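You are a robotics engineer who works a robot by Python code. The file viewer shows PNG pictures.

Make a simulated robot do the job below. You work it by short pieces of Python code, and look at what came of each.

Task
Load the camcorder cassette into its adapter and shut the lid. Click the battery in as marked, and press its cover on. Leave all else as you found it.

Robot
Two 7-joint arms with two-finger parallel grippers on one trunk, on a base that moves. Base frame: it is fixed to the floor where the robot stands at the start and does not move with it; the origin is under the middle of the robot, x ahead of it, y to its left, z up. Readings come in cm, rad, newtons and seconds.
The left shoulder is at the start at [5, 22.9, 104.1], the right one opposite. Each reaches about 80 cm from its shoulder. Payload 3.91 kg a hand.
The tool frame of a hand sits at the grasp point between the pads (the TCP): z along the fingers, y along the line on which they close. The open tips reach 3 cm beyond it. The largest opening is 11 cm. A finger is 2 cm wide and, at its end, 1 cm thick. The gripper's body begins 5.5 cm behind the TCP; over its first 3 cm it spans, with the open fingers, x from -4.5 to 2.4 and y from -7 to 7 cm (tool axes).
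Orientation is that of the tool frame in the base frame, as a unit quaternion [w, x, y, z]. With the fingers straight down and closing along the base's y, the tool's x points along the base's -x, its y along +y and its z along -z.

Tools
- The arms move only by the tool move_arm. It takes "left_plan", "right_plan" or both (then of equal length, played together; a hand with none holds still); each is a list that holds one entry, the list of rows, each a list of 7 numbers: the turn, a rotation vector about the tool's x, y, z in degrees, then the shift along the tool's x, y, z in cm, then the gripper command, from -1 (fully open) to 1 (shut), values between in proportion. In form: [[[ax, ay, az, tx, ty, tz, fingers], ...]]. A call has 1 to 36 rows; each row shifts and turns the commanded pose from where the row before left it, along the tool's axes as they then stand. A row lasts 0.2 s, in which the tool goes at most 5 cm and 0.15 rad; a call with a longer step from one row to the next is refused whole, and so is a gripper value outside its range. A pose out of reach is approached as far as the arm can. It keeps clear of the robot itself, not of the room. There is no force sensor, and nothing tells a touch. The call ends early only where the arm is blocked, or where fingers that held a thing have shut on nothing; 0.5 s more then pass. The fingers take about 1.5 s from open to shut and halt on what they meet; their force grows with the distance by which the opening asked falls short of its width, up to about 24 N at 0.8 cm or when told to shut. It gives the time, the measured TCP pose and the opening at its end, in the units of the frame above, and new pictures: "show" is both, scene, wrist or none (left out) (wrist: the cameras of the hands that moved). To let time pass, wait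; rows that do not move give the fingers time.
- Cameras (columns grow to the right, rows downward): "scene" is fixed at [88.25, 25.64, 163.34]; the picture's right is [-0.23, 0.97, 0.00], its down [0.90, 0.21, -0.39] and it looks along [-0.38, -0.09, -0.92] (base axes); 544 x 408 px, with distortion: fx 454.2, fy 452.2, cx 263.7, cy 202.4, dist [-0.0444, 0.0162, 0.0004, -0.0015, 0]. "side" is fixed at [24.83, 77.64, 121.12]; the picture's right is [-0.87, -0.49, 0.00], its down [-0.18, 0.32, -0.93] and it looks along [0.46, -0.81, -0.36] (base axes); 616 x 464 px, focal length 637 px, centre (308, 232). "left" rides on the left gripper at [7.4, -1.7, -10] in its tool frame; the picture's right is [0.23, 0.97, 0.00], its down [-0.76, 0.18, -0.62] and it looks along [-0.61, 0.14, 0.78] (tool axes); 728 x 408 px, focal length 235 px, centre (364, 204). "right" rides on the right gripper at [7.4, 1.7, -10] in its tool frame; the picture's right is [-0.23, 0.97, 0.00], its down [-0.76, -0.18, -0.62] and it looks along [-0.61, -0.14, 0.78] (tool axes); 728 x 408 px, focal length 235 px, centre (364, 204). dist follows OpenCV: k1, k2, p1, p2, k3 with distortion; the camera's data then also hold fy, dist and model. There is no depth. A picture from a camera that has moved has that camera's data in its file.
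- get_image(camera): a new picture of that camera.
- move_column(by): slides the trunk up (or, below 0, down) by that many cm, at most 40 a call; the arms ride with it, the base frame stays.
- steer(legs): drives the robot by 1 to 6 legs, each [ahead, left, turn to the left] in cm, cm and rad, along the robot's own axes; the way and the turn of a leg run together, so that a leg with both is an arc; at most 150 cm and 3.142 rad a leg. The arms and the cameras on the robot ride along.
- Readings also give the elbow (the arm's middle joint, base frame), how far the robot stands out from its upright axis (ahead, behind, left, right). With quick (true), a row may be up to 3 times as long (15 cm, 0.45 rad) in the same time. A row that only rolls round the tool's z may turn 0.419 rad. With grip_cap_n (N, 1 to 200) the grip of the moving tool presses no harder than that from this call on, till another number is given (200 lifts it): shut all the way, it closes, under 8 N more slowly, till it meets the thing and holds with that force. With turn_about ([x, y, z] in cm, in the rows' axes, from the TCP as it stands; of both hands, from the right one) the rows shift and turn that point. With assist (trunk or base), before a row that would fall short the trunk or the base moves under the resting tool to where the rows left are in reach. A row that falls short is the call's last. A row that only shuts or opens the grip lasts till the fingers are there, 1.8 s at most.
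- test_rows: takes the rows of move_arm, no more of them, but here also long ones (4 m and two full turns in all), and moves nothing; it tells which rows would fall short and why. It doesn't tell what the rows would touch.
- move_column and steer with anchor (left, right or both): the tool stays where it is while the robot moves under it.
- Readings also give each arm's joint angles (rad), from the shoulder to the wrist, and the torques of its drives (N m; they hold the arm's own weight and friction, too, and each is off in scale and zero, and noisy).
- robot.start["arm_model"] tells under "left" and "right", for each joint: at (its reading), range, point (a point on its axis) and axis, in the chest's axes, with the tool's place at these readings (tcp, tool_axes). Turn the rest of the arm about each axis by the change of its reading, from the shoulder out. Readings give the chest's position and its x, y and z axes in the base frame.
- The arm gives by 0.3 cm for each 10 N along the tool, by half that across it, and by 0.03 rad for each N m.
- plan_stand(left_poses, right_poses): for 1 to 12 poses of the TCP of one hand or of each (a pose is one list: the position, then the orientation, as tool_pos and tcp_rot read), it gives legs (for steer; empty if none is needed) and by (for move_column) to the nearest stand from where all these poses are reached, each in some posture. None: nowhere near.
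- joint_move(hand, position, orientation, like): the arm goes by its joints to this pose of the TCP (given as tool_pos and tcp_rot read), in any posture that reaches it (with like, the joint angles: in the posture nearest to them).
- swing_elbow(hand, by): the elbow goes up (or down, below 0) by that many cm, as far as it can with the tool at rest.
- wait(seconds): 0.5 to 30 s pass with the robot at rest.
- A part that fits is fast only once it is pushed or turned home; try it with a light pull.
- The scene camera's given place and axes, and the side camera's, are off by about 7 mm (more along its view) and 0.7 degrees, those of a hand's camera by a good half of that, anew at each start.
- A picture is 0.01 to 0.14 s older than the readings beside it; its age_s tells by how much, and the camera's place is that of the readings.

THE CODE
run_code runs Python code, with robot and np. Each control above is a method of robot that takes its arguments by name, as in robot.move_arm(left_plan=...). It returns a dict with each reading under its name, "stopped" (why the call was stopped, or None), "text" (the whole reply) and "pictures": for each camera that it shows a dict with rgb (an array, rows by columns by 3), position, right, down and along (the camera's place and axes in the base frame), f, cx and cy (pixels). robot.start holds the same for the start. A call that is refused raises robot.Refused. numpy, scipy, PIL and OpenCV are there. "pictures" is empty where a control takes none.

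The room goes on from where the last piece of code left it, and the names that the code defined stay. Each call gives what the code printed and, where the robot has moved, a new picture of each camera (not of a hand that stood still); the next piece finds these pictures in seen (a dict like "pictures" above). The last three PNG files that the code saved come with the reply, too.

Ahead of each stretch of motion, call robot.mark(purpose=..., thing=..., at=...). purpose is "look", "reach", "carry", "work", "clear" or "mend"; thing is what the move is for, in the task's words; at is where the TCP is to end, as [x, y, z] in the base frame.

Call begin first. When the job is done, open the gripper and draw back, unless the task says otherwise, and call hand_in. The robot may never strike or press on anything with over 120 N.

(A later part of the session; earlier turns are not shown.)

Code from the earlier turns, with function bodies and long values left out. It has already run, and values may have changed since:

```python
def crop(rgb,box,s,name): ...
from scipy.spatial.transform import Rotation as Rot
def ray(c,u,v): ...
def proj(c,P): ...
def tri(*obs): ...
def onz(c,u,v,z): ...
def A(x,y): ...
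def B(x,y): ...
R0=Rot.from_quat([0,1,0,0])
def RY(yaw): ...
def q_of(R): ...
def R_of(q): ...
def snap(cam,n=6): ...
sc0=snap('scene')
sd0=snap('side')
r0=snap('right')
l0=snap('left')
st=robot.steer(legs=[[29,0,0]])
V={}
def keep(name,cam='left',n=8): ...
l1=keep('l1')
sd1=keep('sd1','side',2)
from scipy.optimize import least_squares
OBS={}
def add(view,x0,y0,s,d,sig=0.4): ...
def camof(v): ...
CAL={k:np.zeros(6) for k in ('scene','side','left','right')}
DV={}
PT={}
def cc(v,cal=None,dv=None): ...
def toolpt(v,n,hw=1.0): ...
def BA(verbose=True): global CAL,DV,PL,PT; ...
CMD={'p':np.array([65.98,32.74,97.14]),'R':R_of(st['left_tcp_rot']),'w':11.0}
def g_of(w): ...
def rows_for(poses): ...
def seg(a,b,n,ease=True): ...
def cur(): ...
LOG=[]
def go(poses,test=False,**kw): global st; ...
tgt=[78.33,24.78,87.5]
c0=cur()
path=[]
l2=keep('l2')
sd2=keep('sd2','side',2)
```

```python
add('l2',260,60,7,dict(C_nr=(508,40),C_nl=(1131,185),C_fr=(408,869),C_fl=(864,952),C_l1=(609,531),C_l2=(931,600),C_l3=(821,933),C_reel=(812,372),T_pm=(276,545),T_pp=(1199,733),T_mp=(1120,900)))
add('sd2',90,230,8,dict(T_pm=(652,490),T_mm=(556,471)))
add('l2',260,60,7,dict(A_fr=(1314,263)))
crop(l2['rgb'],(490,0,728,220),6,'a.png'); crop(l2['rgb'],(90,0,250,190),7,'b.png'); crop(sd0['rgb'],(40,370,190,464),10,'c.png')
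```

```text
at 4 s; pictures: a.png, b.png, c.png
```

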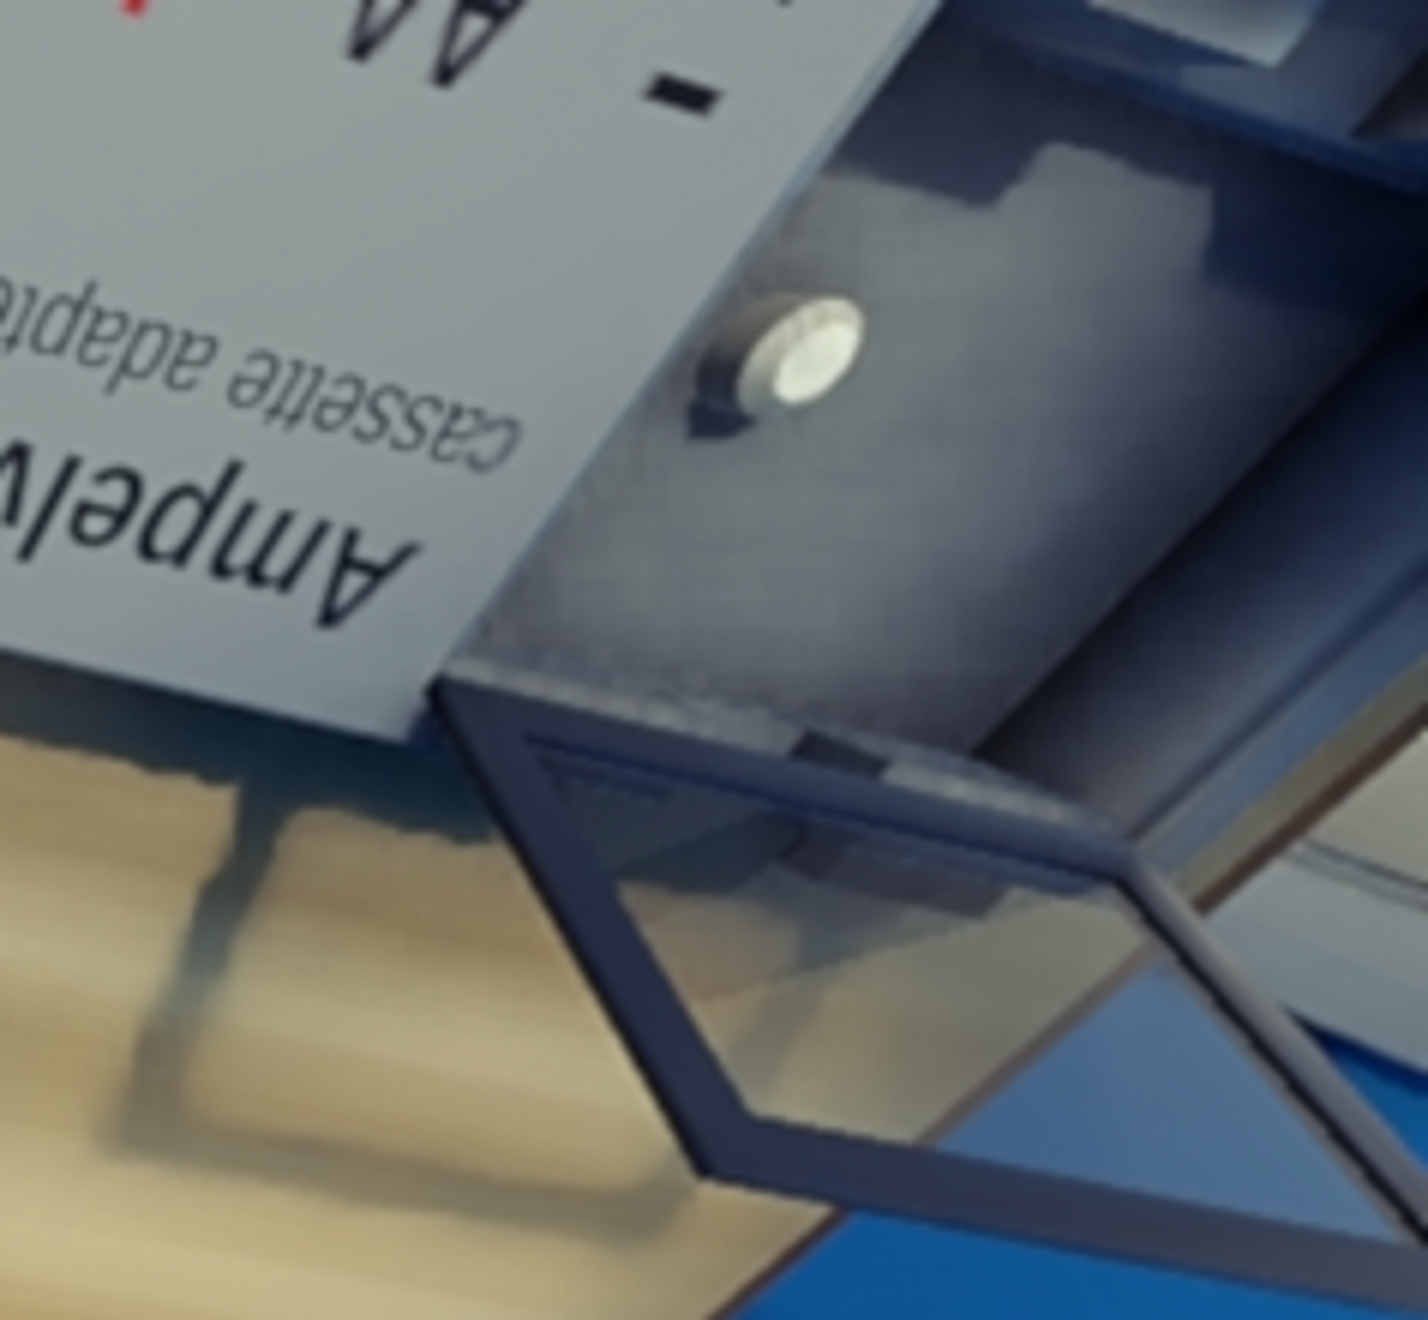

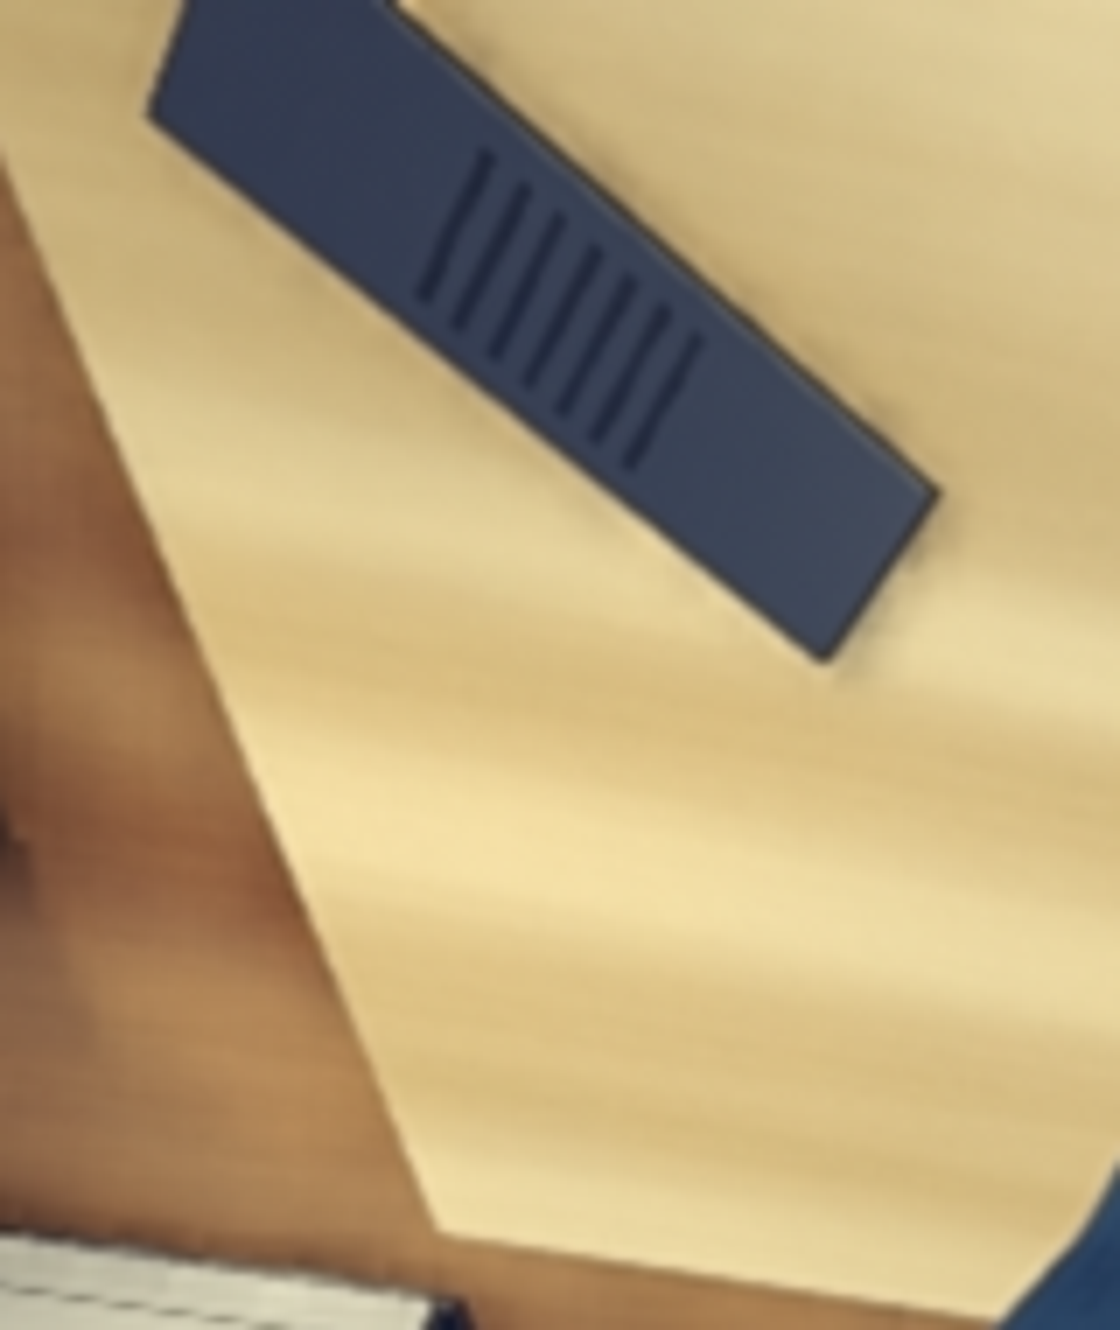

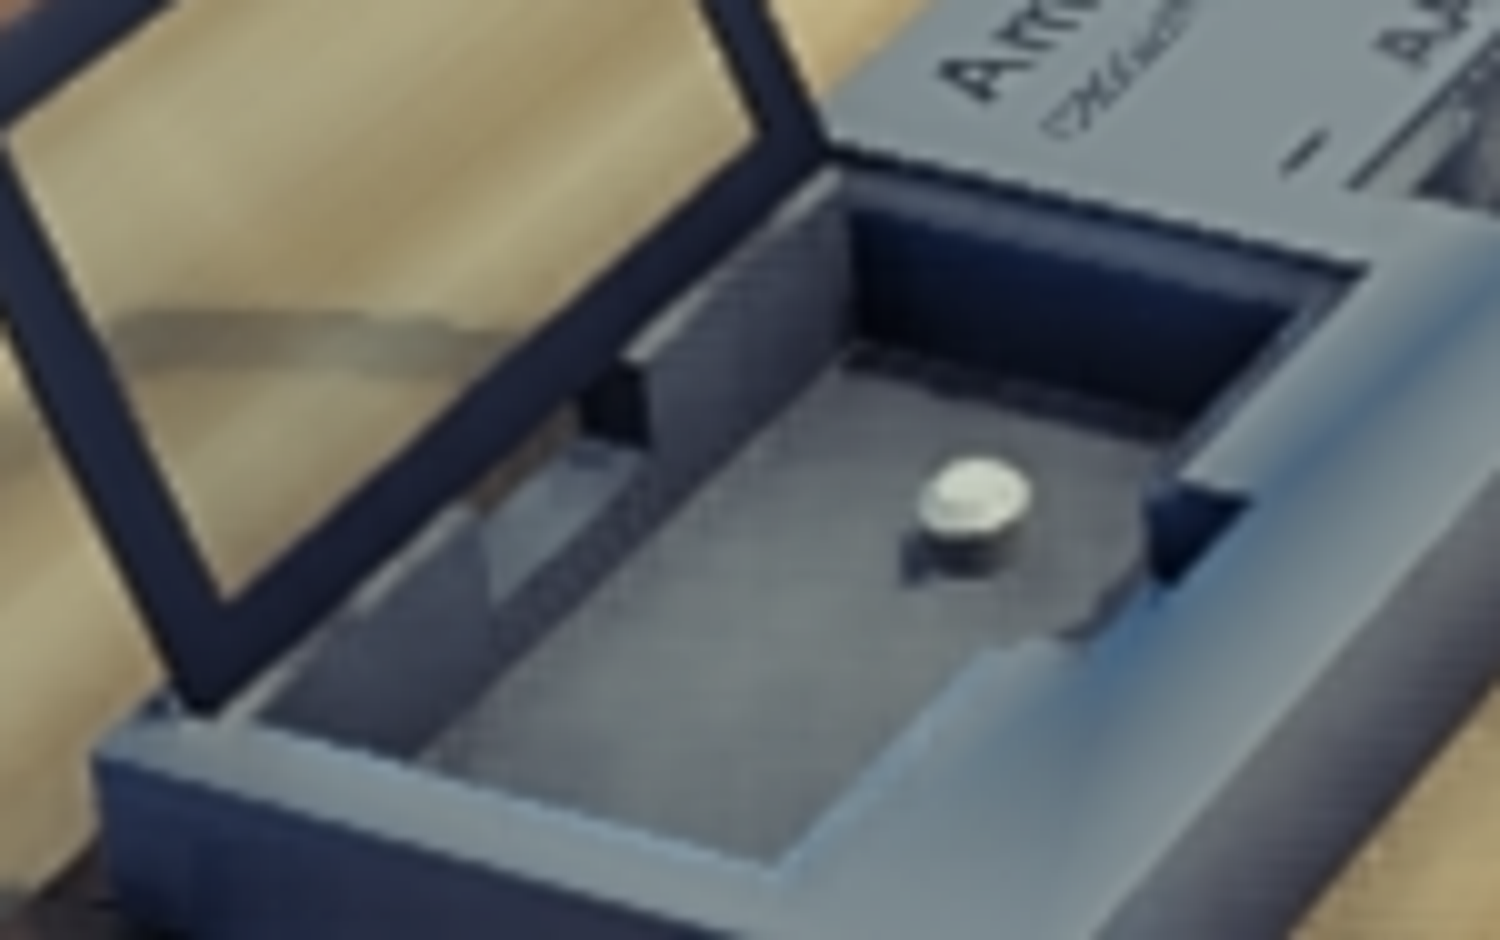

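```python
add('l2',490,0,6,dict(A_minus=(682,95),spin=(818,358),lid_tr=(706,1179,.7),w2=(748,1112,.7)))
add('l2',90,0,7,dict(K_2=(146,116),K_3=(823,667),K_4=(938,493),B_fr=(441,1234)))
add('l2',0,0,2,dict(B_fl=(1158,487,.6))); add('sc0',170,225,5,dict(B_fl=(1334,860)))
add('sd0',40,370,10,dict(spin=(975,484),A_fl=(92,753),notch_fr=(651,451,.6),notch_fl=(497,605,.7),floor_fr=(853,340,.7),A_n1=(1255,497),A_n0=(1180,480)))
add('l1',300,40,7,dict(notch_fr=(786,788,.6),notch_fl=(926,797,.6),floor_fr=(622,762,.8),A_n1=(899,373),A_n2=(1072,382)))
add('sc0',295,245,10,dict(A_n1=(755,265),A_n2=(899,273)))
BA()
def frame():
    global AO,Au,Av,AY
    ds=[PT['A_nl']-PT['A_nr'],PT['A_fl']-PT['A_fr']]; d=sum(ds)
    e=PT['A_fr']-PT['A_nr']+PT['A_fl']-PT['A_nl']; d=d+0.5*np.array([-e[1],e[0],0])
    AY=np.degrees(np.arctan2(d[1],d[0])); Av=np.array([np.cos(np.radians(AY)),np.sin(np.radians(AY)),0]); Au=np.array([Av[1],-Av[0],0])
    AO=np.mean([PT[k] for k in('A_nl','A_nr','A_fl','A_fr')],0)
def toA(p): d=np.array(p)-AO; return np.array([d@Au,d@Av,d[2]])
def frA(u,v,z=0): return AO+u*Au+v*Av+[0,0,z]
frame();print(AO,AY)
for n in PT:
    if n[0] not in 'BCK': print(n,toA(PT[n]))
C=np.mean([PT['C_'+k] for k in('nl','nr','fl','fr')],0); d=PT['C_fr']-PT['C_nr']+PT['C_fl']-PT['C_nl']; e=PT['C_fl']-PT['C_fr']+PT['C_nl']-PT['C_nr']
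print(C,np.degrees(np.arctan2(d[1],d[0])),np.linalg.norm(d)/2,np.linalg.norm(e)/2,(PT['C_reel']-C)@d/np.linalg.norm(d),(PT['C_reel']-C)@e/np.linalg.norm(e))
```

```text
l1 rms 0.27 [('w1', [0.2, -1.0]), ('T_pm', [1.0, -0.2])]
l2 rms 0.27 [('T_pm', [1.0, 0.2])]
r0 rms 0.29 []
r1 rms 0.22 []
sc0 rms 0.23 []
sd0 rms 0.20 []
sd1 rms 0.31 []
sd2 rms 0.38 []
scene [ 0.685 -0.168  1.313  0.053 -1.061 -0.027] +- [0.458 0.515 0.195 0.36  0.31  0.133]
side [-0.065 -0.264  0.227  0.377 -0.464  0.233] +- [0.14  0.145 0.179 0.103 0.101 0.127]
left [-0.119  0.052  0.236 -0.472  0.001  0.553] +- [0.045 0.053 0.045 0.129 0.109 0.106]
right [ 0.084 -0.113 -0.363  0.045 -0.111  0.048] +- [0.138 0.167 0.183 0.192 0.193 0.151]
{'A': (np.float64(81.553), np.float64(0.043)), 'B': (np.float64(79.055), np.float64(0.088)), 'C': (np.float64(81.067), np.float64(0.046)), 'K': (np.float64(79.194), np.float64(0.062))} hw 0.9396022486729801
A_b_fl [66.157 34.366 81.553] [0.044 0.043 0.047]
A_b_fr [67.129 28.453 81.552] [0.044 0.044 0.047]
A_b_nl [63.725 33.998 81.553] [0.046 0.049 0.047]
A_b_nr [64.68  28.085 81.552] [0.039 0.045 0.047]
A_bay_nl [63.377 45.166 81.553] [0.056 0.06  0.047]
A_bay_nr [64.974 35.348 81.556] [0.042 0.041 0.046]
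A_fl [70.433 47.065 81.547] [0.066 0.056 0.047]
A_fr [73.408 28.691 81.557] [0.029 0.03  0.045]
A_minus [66.952 34.091 81.556] [0.033 0.035 0.044]
A_n0 [64.289 39.009 81.553] [0.071 0.068 0.047]
A_n1 [63.47  38.864 81.552] [0.045 0.045 0.047]
A_n2 [63.046 41.398 81.55 ] [0.053 0.053 0.047]
A_nl [60.401 45.364 81.55 ] [0.056 0.063 0.047]
A_nr [63.353 27.124 81.547] [0.037 0.045 0.046]
A_plus [67.823 29.029 81.556] [0.038 0.038 0.045]
B_fl [81.945 53.511 79.055] [0.081 0.121 0.089]
B_fr [89.165  8.418 79.056] [0.094 0.084 0.087]
B_nl [55.43  49.182 79.055] [0.075 0.09  0.089]
B_nr [62.803  4.183 79.055] [0.106 0.126 0.09 ]
C_fl [82.41  28.248 81.068] [0.051 0.039 0.049]
C_fr [83.196 22.62  81.064] [0.047 0.034 0.049]
C_l1 [78.338 23.508 81.071] [0.036 0.031 0.049]
C_l2 [77.843 26.982 81.057] [0.035 0.031 0.049]
C_l3 [82.286 27.629 81.073] [0.043 0.034 0.049]
C_nl [73.499 26.929 81.067] [0.031 0.034 0.05 ]
C_nr [74.412 21.301 81.067] [0.033 0.033 0.049]
C_reel [76.081 24.852 81.069] [0.032 0.029 0.048]
K_1 [74.998  9.099 79.191] [0.053 0.061 0.064]
K_2 [77.062  8.023 79.194] [0.048 0.061 0.064]
K_3 [79.792 13.319 79.202] [0.048 0.047 0.064]
K_4 [77.681 14.388 79.189] [0.043 0.043 0.064]
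floor_fr [70.932 37.086 79.686] [0.112 0.084 0.126]
lid_tl [72.225 46.571 87.821] [0.106 0.078 0.086]
lid_tr [73.782 36.763 87.725] [0.036 0.043 0.046]
notch_fl [70.259 42.543 80.188] [0.083 0.066 0.102]
notch_fr [70.673 40.043 80.235] [0.087 0.065 0.1  ]
spin [67.532 38.675 80.065] [0.04  0.042 0.053]
w1 [71.591 37.28  82.159] [0.066 0.047 0.068]
w2 [73.347 37.521 86.987] [0.04  0.041 0.046]
w3 [70.41  45.48  82.115] [0.057 0.051 0.062]
[66.899 37.061 81.55 ] 99.2053342724683
A_b_fl [-1.164 -2.542  0.003]
A_b_fr [-1.15  -8.534  0.002]
A_b_nl [-3.623 -2.516  0.002]
A_b_nr [-3.626 -8.506  0.001]
A_bay_nl [-2.18   8.564  0.003]
A_bay_nr [-2.174 -1.383  0.005]
A_fl [ 5.089  9.31  -0.003]
A_fr [ 5.087 -9.303  0.007]
A_minus [-0.423 -2.94   0.006]
A_nl [-5.086  9.236 -0.001]
A_nr [-5.09  -9.242 -0.003]
A_plus [-0.373 -8.077  0.006]
lid_tl [6.779 8.536 6.271]
lid_tr [ 6.747 -1.395  6.175]
spin [ 0.883  1.491 -1.486]
w1 [ 4.667 -0.535  0.609]
w2 [ 6.439 -0.578  5.437]
w3 [4.812 7.748 0.565]
w4 [9.38  5.026 2.94 ]
A_n0 [-2.264  2.34   0.002]
A_n1 [-3.097  2.329  0.002]
A_n2 [-3.11   4.898 -0.   ]
floor_fr [ 3.985 -0.621 -1.864]
notch_fl [ 4.194  4.874 -1.362]
notch_fr [ 4.203  2.34  -1.315]
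[78.379 24.775 81.067] 8.480295021022267 8.945524365649439 5.691513072062452 -2.2621483583116375 0.4192192297074007
at 4 s; pictures: none, as the robot has not moved
```

```python
tgt=[78.38,24.78,85.2]
robot.mark(purpose='reach',thing='camcorder cassette',at=[78.38,24.78,83.6])
def trap(n,a=0.2):
    t=(np.arange(n)+.5)/n; v=np.minimum(1,np.minimum(t,1-t)/a+0.15); return np.cumsum(v)/v.sum()
c0=cur()
path=[(c0[0]+(np.array(tgt)-c0[0])*s,RY(8.6-90.1*s),11.0) for s in trap(13)]
go(path,test=True)
go(path)
l3=keep('l3'); sd3=keep('sd3','side',2)
crop(l3['rgb'],(240,60,500,230),6,'a.png'); crop(l3['rgb'],(0,0,728,260),2,'b.png'); crop(sd3['rgb'],(80,250,240,370),8,'c.png')
```

```text
every row is in reach
stopped None t 7.1 pos [78.3, 24.78, 85.13] err [-0.08  0.   -0.07] rot err [0.236 0.099 0.26 ] w 11.01
 q [-1.072, 2.424, 0.85, 1.658, 1.932, -1.192, -0.688] tau [11.35, 2.14, 4.29, -1.3, -0.04, 0.06, 0.1] chest [29.3, 0.04, 104.17]
at 7 s; pictures: scene, left, side, a.png, b.png, c.png
```

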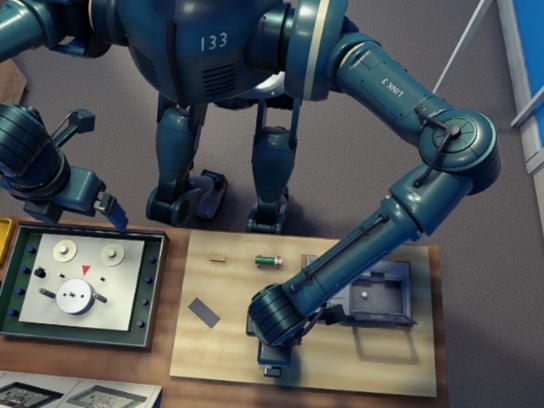

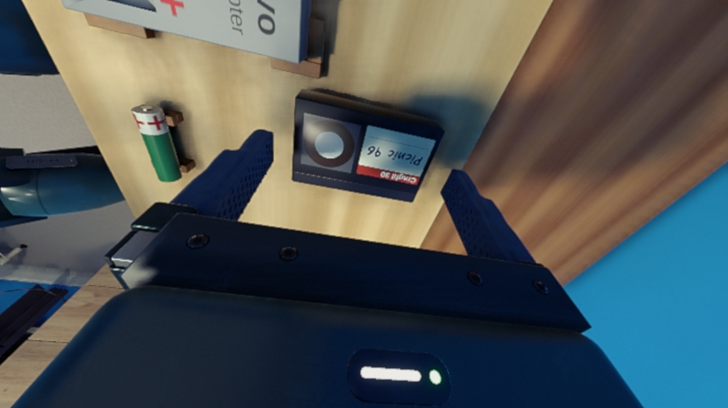

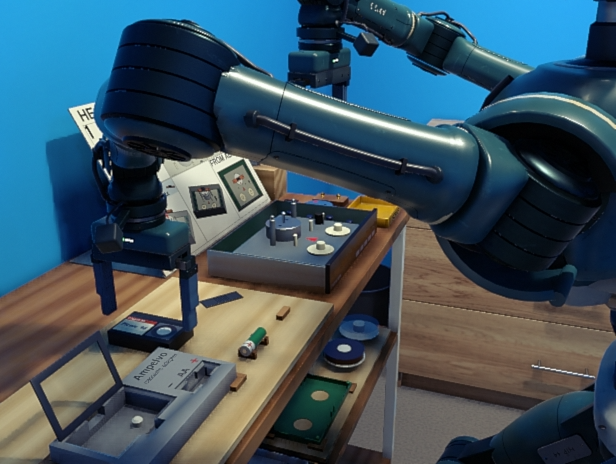

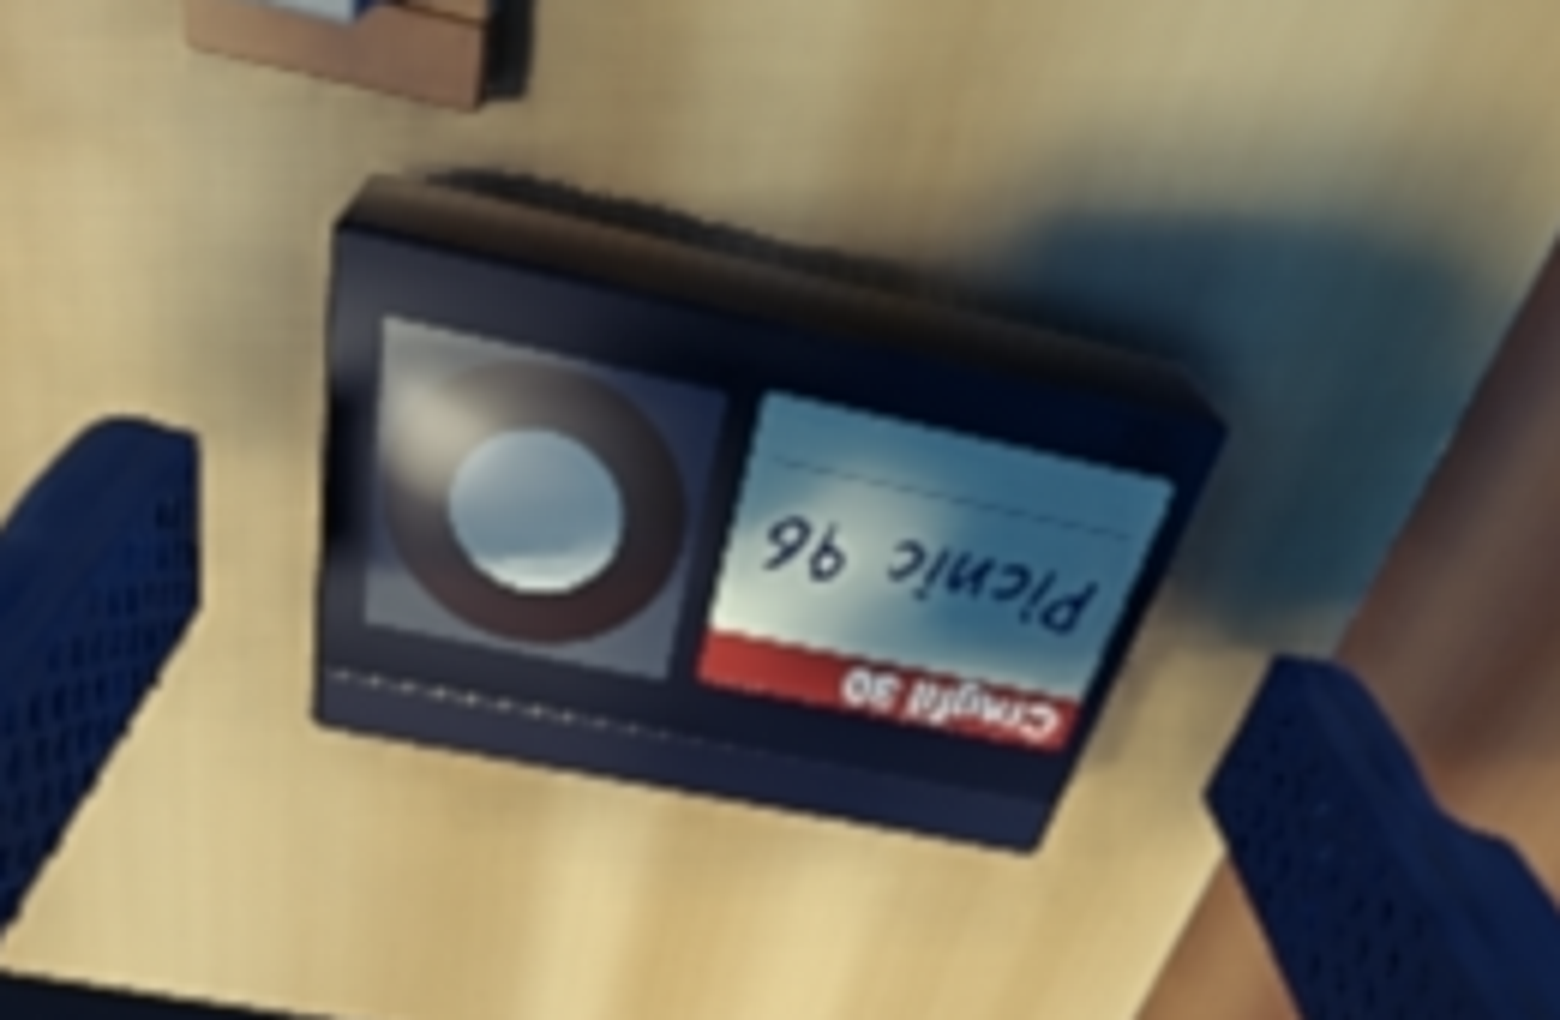

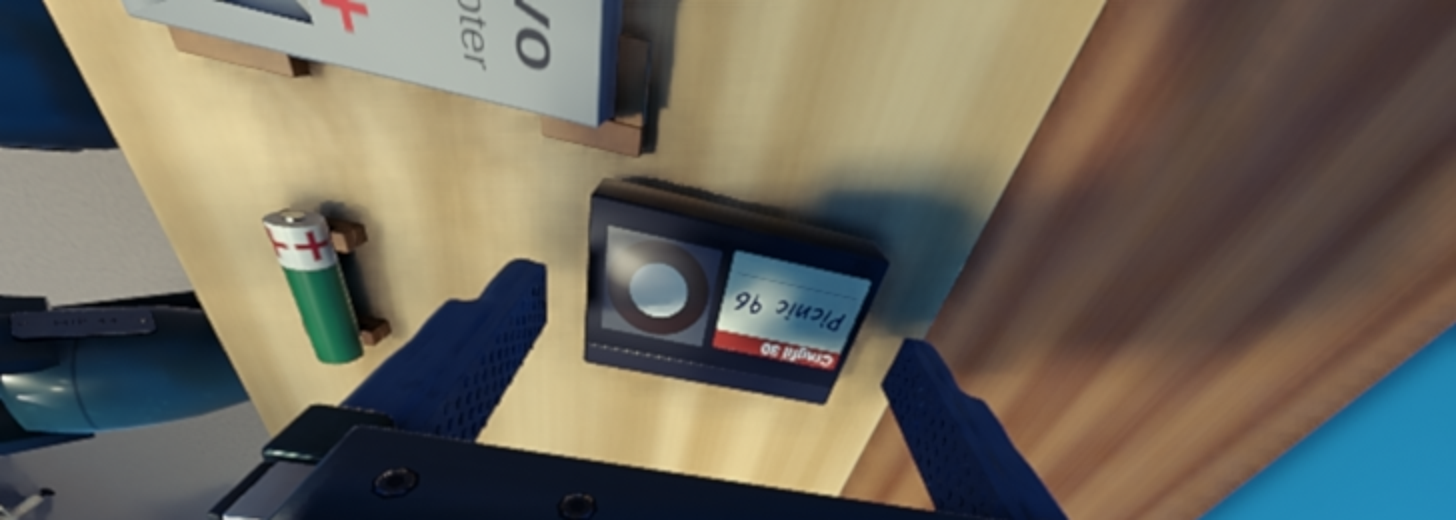

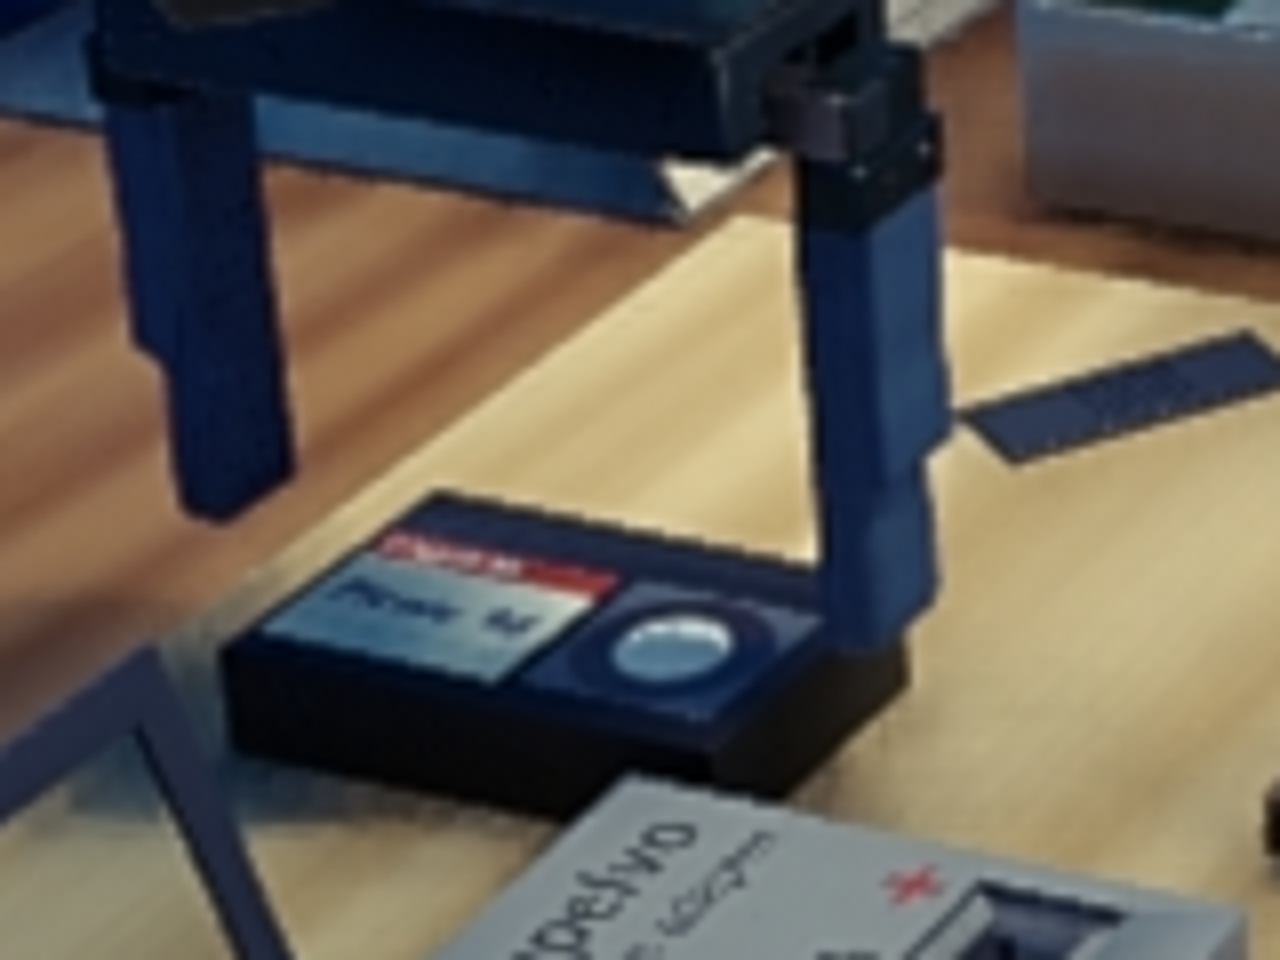

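```python
add('l3',240,60,6,dict(C_nl=(335,222),C_fl=(1230,424),C_nr=(311,723),C_fr=(1036,858),C_l1=(696,680),C_l2=(765,390),C_l3=(1174,485),C_reel=(535,514),T_pm=(198,434),T_mm=(201,606),T_pp=(1277,656),T_mp=(1203,797),A_fr=(354,25)))
add('l3',0,0,2,dict(A_nr=(128,14,.8),A_plus=(342,7,.8)))
add('sd3',80,250,8,dict(T_pp=(224,523),T_mp=(297,474)))
BA();frame();print(AO,AY)
C=np.mean([PT['C_'+k] for k in('nl','nr','fl','fr')],0); d=PT['C_fr']-PT['C_nr']+PT['C_fl']-PT['C_nl']; e=PT['C_fl']-PT['C_fr']+PT['C_nl']-PT['C_nr']
print(C,np.degrees(np.arctan2(d[1],d[0])),np.linalg.norm(d)/2,np.linalg.norm(e)/2)
for k in ('l0','l1','l2','l3'):
    c=V[k];Ri=R_of(c['tq']).inv();print(k,Ri.apply(c['position']-c['tp']),Ri.apply(c['right']),Ri.apply(c['along']),DV.get(k))
```

```text
l1 rms 0.32 [('w1', [0.2, -1.0]), ('T_pm', [1.6, -0.4])]
l2 rms 0.47 [('C_nr', [0.5, -0.9]), ('T_pm', [1.1, 1.1]), ('T_pp', [-0.7, 1.1]), ('T_mp', [-0.4, 1.3])]
l3 rms 0.46 [('C_l3', [1.1, -0.3]), ('A_plus', [1.0, -0.7])]
r0 rms 0.31 []
r1 rms 0.23 []
sc0 rms 0.23 []
sd0 rms 0.20 []
sd1 rms 0.30 []
sd2 rms 0.28 []
sd3 rms 0.60 []
scene [ 0.724 -0.15   1.482  0.12  -1.095 -0.023] +- [0.448 0.514 0.185 0.36  0.301 0.13 ]
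side [-0.264 -0.246  0.553  0.432 -0.349 -0.008] +- [0.131 0.124 0.162 0.087 0.095 0.113]
left [-0.14   0.116  0.229 -0.189 -0.057  0.472] +- [0.043 0.039 0.037 0.113 0.1   0.088]
right [ 0.136 -0.124 -0.398  0.077 -0.149  0.019] +- [0.136 0.166 0.185 0.193 0.197 0.147]
{'A': (np.float64(81.627), np.float64(0.032)), 'B': (np.float64(79.077), np.float64(0.079)), 'C': (np.float64(81.127), np.float64(0.034)), 'K': (np.float64(79.284), np.float64(0.052))} hw 0.9410931226141683
A_b_fl [66.082 34.307 81.628] [0.041 0.039 0.037]
A_b_fr [67.059 28.408 81.627] [0.04  0.041 0.037]
A_b_nl [63.655 33.939 81.627] [0.044 0.046 0.038]
A_b_nr [64.621 28.037 81.627] [0.038 0.042 0.037]
A_bay_nl [63.299 45.07  81.628] [0.052 0.055 0.038]
A_bay_nr [64.902 35.285 81.631] [0.039 0.038 0.037]
A_fl [70.307 46.958 81.618] [0.061 0.051 0.038]
A_fr [73.327 28.651 81.624] [0.021 0.02  0.034]
A_minus [66.876 34.034 81.63 ] [0.03  0.03  0.034]
A_n0 [64.226 38.931 81.627] [0.069 0.066 0.038]
A_n1 [63.401 38.791 81.627] [0.042 0.041 0.037]
A_n2 [62.971 41.317 81.624] [0.049 0.049 0.038]
A_nl [60.332 45.273 81.624] [0.052 0.058 0.038]
A_nr [63.293 27.084 81.624] [0.03  0.032 0.034]
A_plus [67.729 28.964 81.637] [0.031 0.029 0.035]
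B_fl [81.809 53.378 79.075] [0.078 0.117 0.08 ]
B_fr [89.046  8.409 79.08 ] [0.082 0.08  0.078]
B_nl [55.35  49.105 79.077] [0.07  0.082 0.081]
B_nr [62.708  4.173 79.077] [0.105 0.12  0.082]
C_fl [82.258 28.248 81.122] [0.036 0.03  0.038]
C_fr [83.087 22.597 81.121] [0.035 0.029 0.037]
C_l1 [78.229 23.483 81.129] [0.025 0.025 0.036]
C_l2 [77.726 26.916 81.124] [0.024 0.024 0.037]
C_l3 [82.12  27.551 81.135] [0.037 0.026 0.038]
C_nl [73.409 26.901 81.124] [0.021 0.023 0.037]
C_nr [74.281 21.29  81.129] [0.035 0.034 0.037]
C_reel [75.967 24.809 81.135] [0.024 0.023 0.036]
K_1 [74.903  9.095 79.282] [0.047 0.056 0.053]
K_2 [76.966  8.018 79.286] [0.042 0.056 0.053]
K_3 [79.679 13.315 79.29 ] [0.042 0.044 0.053]
K_4 [77.576 14.377 79.278] [0.037 0.04  0.053]
floor_fr [70.823 37.011 79.754] [0.11  0.082 0.122]
lid_tl [72.119 46.481 87.823] [0.103 0.074 0.084]
lid_tr [73.709 36.715 87.745] [0.035 0.041 0.04 ]
notch_fl [70.148 42.45  80.252] [0.08  0.062 0.097]
notch_fr [70.564 39.96  80.298] [0.084 0.061 0.095]
spin [67.447 38.596 80.135] [0.036 0.037 0.047]
w1 [71.491 37.211 82.21 ] [0.064 0.043 0.063]
w2 [73.273 37.472 87.007] [0.037 0.036 0.04 ]
w3 [70.302 45.378 82.165] [0.053 0.044 0.056]
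[66.815 36.991 81.622] 99.29129304134221
[78.259 24.759 81.124] 8.54912415971634 8.92633035435399 5.695272920096355
l0 [  7.38  -1.56 -10.11] [ 0.227  0.974 -0.001] [-0.607  0.142  0.782] None
l1 [  7.35  -1.64 -10.14] [ 0.228  0.974 -0.001] [-0.607  0.143  0.782] [-0.009 -0.037  0.012 -0.015 -0.035  0.02 ]
l2 [  7.388  -1.691 -10.003] [0.227 0.974 0.002] [-0.607  0.14   0.782] [ 0.066  0.019 -0.044  0.022  0.075  0.03 ]
l3 [  7.403  -1.477 -10.066] [0.223 0.975 0.001] [-0.607  0.138  0.782] [-0.044  0.015  0.028 -0.012 -0.028 -0.041]
at 7 s; pictures: none, as the robot has not moved
```

```python
import re
from scipy.sparse import lil_matrix
def sid(v): return re.sub('^[a-z]+','',v)
def orth(c): 
    U,_,Wt=np.linalg.svd(np.stack([c['right'],c['down'],c['along']],1)); return Rot.from_matrix(U@Wt)
NOMp=np.array([7.38,-1.68,-10.05]); NOMR=orth(dict(right=np.array([.227,.974,0]),down=np.array([-.7615,.1775,-.6235]),along=np.array([-.607,.1415,.782])))
V['l2']['cmd']=LOG[0][0];V['l3']['cmd']=LOG[1][0]
HC=np.zeros(6); DS={}; NM=np.zeros(6); CO=np.zeros(3); FG=np.array([.94,0.0])
def tcp(k,ds=None):
    c=V['l'+k]; d=(DS if ds is None else ds).get(k,np.zeros(6))
    return c['tp']+d[:3],Rot.from_rotvec(np.radians(d[3:]))*R_of(c['tq'])
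def handcam(p,R,hc=None):
    hc=HC if hc is None else hc
    M=(R*NOMR*Rot.from_rotvec(np.radians(hc[3:]))).as_matrix()
    return dict(position=p+R.apply(NOMp+hc[:3]),right=M[:,0],down=M[:,1],along=M[:,2],f=235.2,cx=364.,cy=204.)
def cc(v,cal=None,dv=None,ds=None,hc=None):
    c=V[v]
    if camof(v)=='left': return handcam(*tcp(sid(v),ds),hc)
    cal=(cal or CAL)[camof(v)]; dv=(DV if dv is None else dv).get(v,np.zeros(6))
    if 'M' not in c: c['M']=orth(c).as_matrix()
    M=c['M'];e=cal+dv
    M2=M@Rot.from_rotvec(np.radians(e[3:])).as_matrix()
    o=dict(c); o['position']=c['position']+M@e[:3]; o['right'],o['down'],o['along']=M2.T
    return o
def BA(verbose=True):
    global CAL,DV,PT,PL,DS,HC,NM,CO,FG
    names=sorted({n for v,n in OBS if not n.startswith('T_')}); views=sorted({v for v,n in OBS}); hv=[v for v in views if camof(v)=='right']
    ks=sorted({sid(v) for v in V if camof(v)=='left'},key=int)
    for n in names:
        if n not in PT:
            ob=[(cc(v),o[0],o[1]) for (v,m),o in OBS.items() if m==n]
            PT[n]=tri(*ob)[0] if len(ob)>1 else onz(*ob[0],PL.get(n[0],81))
    groups=sorted({n[0] for n in names if n[1]=='_'}); cams=['scene','side','right']
    def unpack(x):
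        cal={k:x[6*i:6*i+6] for i,k in enumerate(cams)};o=18
        dv={k:x[o+6*i:o+6*i+6] for i,k in enumerate(hv)};o+=6*len(hv)
        ds={k:x[o+6*i:o+6*i+6] for i,k in enumerate(ks)};o+=6*len(ks)
        pt={k:x[o+3*i:o+3*i+3] for i,k in enumerate(names)};o+=3*len(names)
        pl=dict(zip(groups,x[o:o+len(groups)]));o+=len(groups)
        return cal,dv,ds,pt,pl,x[o:o+6],x[o+6:o+12],x[o+12:o+15],x[o+15:o+17]
    byv={v:[(n,o) for (w,n),o in OBS.items() if w==v] for v in views}
    CR={k:orth(V['l'+k]) for k in ks}
    def res(x,rep=False):
        cal,dv,ds,pt,pl,hc,nm,co,fg=unpack(x);r=[[(fg[0]-1)/.05,fg[1]/.03],hc[:3]/.3,hc[3:]/.35,nm[:3]/.04,nm[3:]/.1,co/.06]
        for k in cams:
            s=(.7,.7) if k in('scene','side') else (.3,.35)
            r+= [cal[k][:3]/s[0],cal[k][3:]/s[1]]
        for k in hv: r+=[dv[k][:3]/.06,dv[k][3:]/.1]
        T={k:tcp(k,ds) for k in ks}; nR=NOMR*Rot.from_rotvec(np.radians(nm[3:]))
        for k in ks:
            p,R=T[k];c=V['l'+k]
            r+=[ds[k][:3]/.055,ds[k][3:]/.1,(p+R.apply(NOMp+nm[:3])-c['position'])/.055,np.degrees((R*nR*CR[k].inv()).as_rotvec())/.1]
            if c.get('cmd') is not None: r.append((p-c['cmd'][0]-co)/.08)
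        for v in views:
            c=handcam(*T[sid(v)],hc) if camof(v)=='left' else cc(v,cal,dv);L=byv[v];X=[]
            for n,o in L:
                if n.startswith('T_'):
                    p,R=T[sid(v)];X.append(p+R.apply([(1 if n[2]=='p' else -1)*fg[0],(1 if n[3]=='p' else -1)*(V[v]['w']/2+fg[1]),3.0]))
                else: X.append(pt[n])
            O=np.array([o for n,o in L])
            e=proj(c,np.array(X))-O[:,:2];r.append((e/O[:,2:]).ravel())
            if rep: print(v,'rms %.2f'%np.sqrt((e**2).mean()),[(n,ee.round(1).tolist()) for (n,o),ee in zip(L,e) if np.abs(ee).max()>.9])
        r.append([(pt[n][2]-pl[n[0]])/.02 for n in names if n[1]=='_'])
        return np.concatenate(r)
    x0=np.concatenate([CAL[k] for k in cams]+[DV.get(k,np.zeros(6)) for k in hv]+[DS.get(k,np.zeros(6)) for k in ks]+[PT[n] for n in names]+[[np.mean([PT[n][2] for n in names if n[:2]==g+'_']) for g in groups],HC,NM,CO,FG])
    s=least_squares(res,x0,loss='soft_l1',f_scale=2,max_nfev=15,ftol=1e-4)
    CAL,DV,DS,pt,PL,HC,NM,CO,FG=unpack(s.x);PT.update(pt)
    sg=unpack(np.sqrt(np.diag(np.linalg.pinv(s.jac.T@s.jac))))
    res(s.x,True)
    print('HC',HC,sg[5],'CO',CO,'FG',FG)
    print({k:(round(float(v),3),round(float(sg[4][k]),3)) for k,v in PL.items()})
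    for k in ks[-4:]:
        p,R=tcp(k); cm=V['l'+k].get('cmd'); print(k,p,np.degrees((R*R0.inv()).as_rotvec()), None if cm is None else (p-cm[0],np.degrees((R*cm[1].inv()).as_rotvec())))
    frame();print('AO',AO,AY)
    if verbose:
        for n in names: print(n,PT[n],toA(PT[n]))
import time;t0=time.time()
BA();print(time.time()-t0)
C=np.mean([PT['C_'+k] for k in('nl','nr','fl','fr')],0); d=PT['C_fr']-PT['C_nr']+PT['C_fl']-PT['C_nl']; e=PT['C_fl']-PT['C_fr']+PT['C_nl']-PT['C_nr']
print(C,np.degrees(np.arctan2(d[1],d[0])),np.linalg.norm(d)/2,np.linalg.norm(e)/2)
```

```text
l1 rms 0.24 [('w1', [0.3, -1.0])]
l2 rms 0.29 []
l3 rms 0.37 [('A_plus', [1.0, -0.6])]
r0 rms 0.30 []
r1 rms 0.21 []
sc0 rms 0.22 []
sd0 rms 0.21 []
sd1 rms 0.30 []
sd2 rms 0.25 []
sd3 rms 0.25 []
HC [-0.221 -0.046  0.006 -0.219  0.008  0.518] [0.041 0.033 0.048 0.136 0.106 0.075] CO [-0.012  0.02  -0.01 ] FG [0.942 0.062]
{'A': (81.648, 0.049), 'B': (79.084, 0.086), 'C': (81.13, 0.048), 'K': (79.261, 0.063)}
0 [36.77  32.732 97.093] [ 0.026  0.    -0.002] None
1 [65.991 32.715 97.157] [0.04  0.012 0.017] None
2 [78.267 24.835 87.527] [ 0.203 -0.117  8.403] (array([-0.063,  0.055,  0.027]), array([ 0.211, -0.102, -0.197]))
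3 [78.396 24.8   85.134] [  0.116   0.272 -81.359] (array([ 0.016,  0.02 , -0.066]), array([0.244, 0.119, 0.141]))
AO [66.816 37.045 81.643] 99.23777389929639
A_b_fl [66.077 34.345 81.649] [-1.163 -2.547  0.006]
A_b_fr [67.051 28.431 81.647] [-1.152 -8.54   0.005]
A_b_nl [63.646 33.978 81.648] [-3.622 -2.518  0.006]
A_b_nr [64.605 28.059 81.648] [-3.625 -8.514  0.005]
A_bay_nl [63.294 45.153 81.649] [-2.175  8.568  0.007]
A_bay_nr [64.893 35.327 81.652] [-2.174 -1.387  0.01 ]
A_fl [70.338 47.039 81.641] [ 5.08   9.299 -0.001]
A_fr [73.335 28.682 81.64 ] [ 5.092 -9.301 -0.002]
A_minus [66.858 34.076 81.656] [-0.435 -2.937  0.013]
A_n0 [64.216 38.979 81.648] [-2.256  2.326  0.006]
A_n1 [63.391 38.844 81.649] [-3.093  2.326  0.007]
A_n2 [62.964 41.384 81.646] [-3.106  4.902  0.003]
A_nl [60.316 45.358 81.645] [-5.081  9.249  0.003]
A_nr [63.276 27.101 81.643] [-5.09  -9.247  0.001]
A_plus [67.72  28.993 81.659] [-0.401 -8.093  0.017]
B_fl [81.853 53.52  79.083] [17.486 13.847 -2.559]
B_fr [89.086  8.387 79.084] [ 17.38  -31.861  -2.558]
B_nl [55.315 49.216 79.083] [-9.399 13.859 -2.559]
B_nr [62.693  4.14  79.084] [ -9.352 -31.817  -2.559]
C_fl [82.331 28.288 81.124] [ 13.908 -11.134  -0.519]
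C_fr [83.15  22.601 81.123] [ 13.803 -16.878  -0.519]
C_l1 [78.266 23.49  81.131] [  9.125 -15.217  -0.512]
C_l2 [77.76  26.943 81.126] [  9.18  -11.728  -0.517]
C_l3 [82.17  27.579 81.14 ] [ 13.635 -11.808  -0.503]
C_nl [73.419 26.925 81.126] [  4.892 -11.049  -0.517]
C_nr [74.299 21.288 81.132] [  4.856 -16.753  -0.51 ]
C_reel [75.991 24.821 81.138] [  7.093 -13.538  -0.504]
K_1 [74.917  9.062 79.258] [  3.504 -28.921  -2.384]
K_2 [76.981  7.98  79.262] [  5.367 -30.32   -2.38 ]
K_3 [79.707 13.29  79.268] [  8.91  -25.516  -2.374]
K_4 [77.597 14.356 79.255] [  6.998 -24.126  -2.387]
floor_fr [70.842 37.061 79.768] [ 3.976 -0.63  -1.874]
lid_tl [72.14  46.555 87.9  ] [6.781 8.532 6.258]
lid_tr [73.714 36.752 87.804] [ 6.761 -1.397  6.162]
notch_fl [70.167 42.518 80.275] [ 4.186  4.864 -1.368]
notch_fr [70.581 40.019 80.319] [ 4.194  2.331 -1.324]
spin [67.434 38.655 80.169] [ 0.868  1.489 -1.474]
w1 [71.51  37.261 82.245] [ 4.668 -0.54   0.602]
w2 [73.279 37.509 87.067] [ 6.453 -0.579  5.425]
w3 [70.319 45.457 82.206] [4.807 7.74  0.564]
1.0908300876617432
[78.3   24.776 81.126] 8.5691645609628 8.981744106416645 5.7248945279763515
at 7 s; pictures: none, as the robot has not moved
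```

```python
def stop(k,side=True,scene=False):
    c=keep('l%d'%k); c['cmd']=cur(); c['st']=st
    if side: keep('sd%d'%k,'side',2)
    if scene: keep('sc%d'%k,'scene',2)
    return c
tgt=[78.30,24.77,83.64]
robot.mark(purpose='reach',thing='camcorder cassette',at=tgt)
Rg=Rot.from_rotvec(np.radians([-.2,0,0]))*RY(-81.5)
path=seg(cur(),(tgt,Rg,10.2),3)+[(tgt,Rg,8.0)]
go(path,grip_cap_n=16)
l4=stop(4)
crop(l4['rgb'],(240,60,500,230),6,'a.png'); crop(V['sd4']['rgb'],(80,250,240,370),8,'c.png')
```

```text
stopped None t 8.8 pos [78.36, 24.74, 83.52] err [ 0.06 -0.03 -0.12] rot err [-0.123 -0.024  0.099] w 9.14
 q [-1.1, 2.423, 0.84, 1.663, 1.916, -1.154, -0.682] tau [11.65, 2.39, 4.5, -1.35, 0.05, -0.01, 0.06] chest [29.3, 0.04, 104.17]
at 9 s; pictures: scene, left, side, a.png, c.png
```

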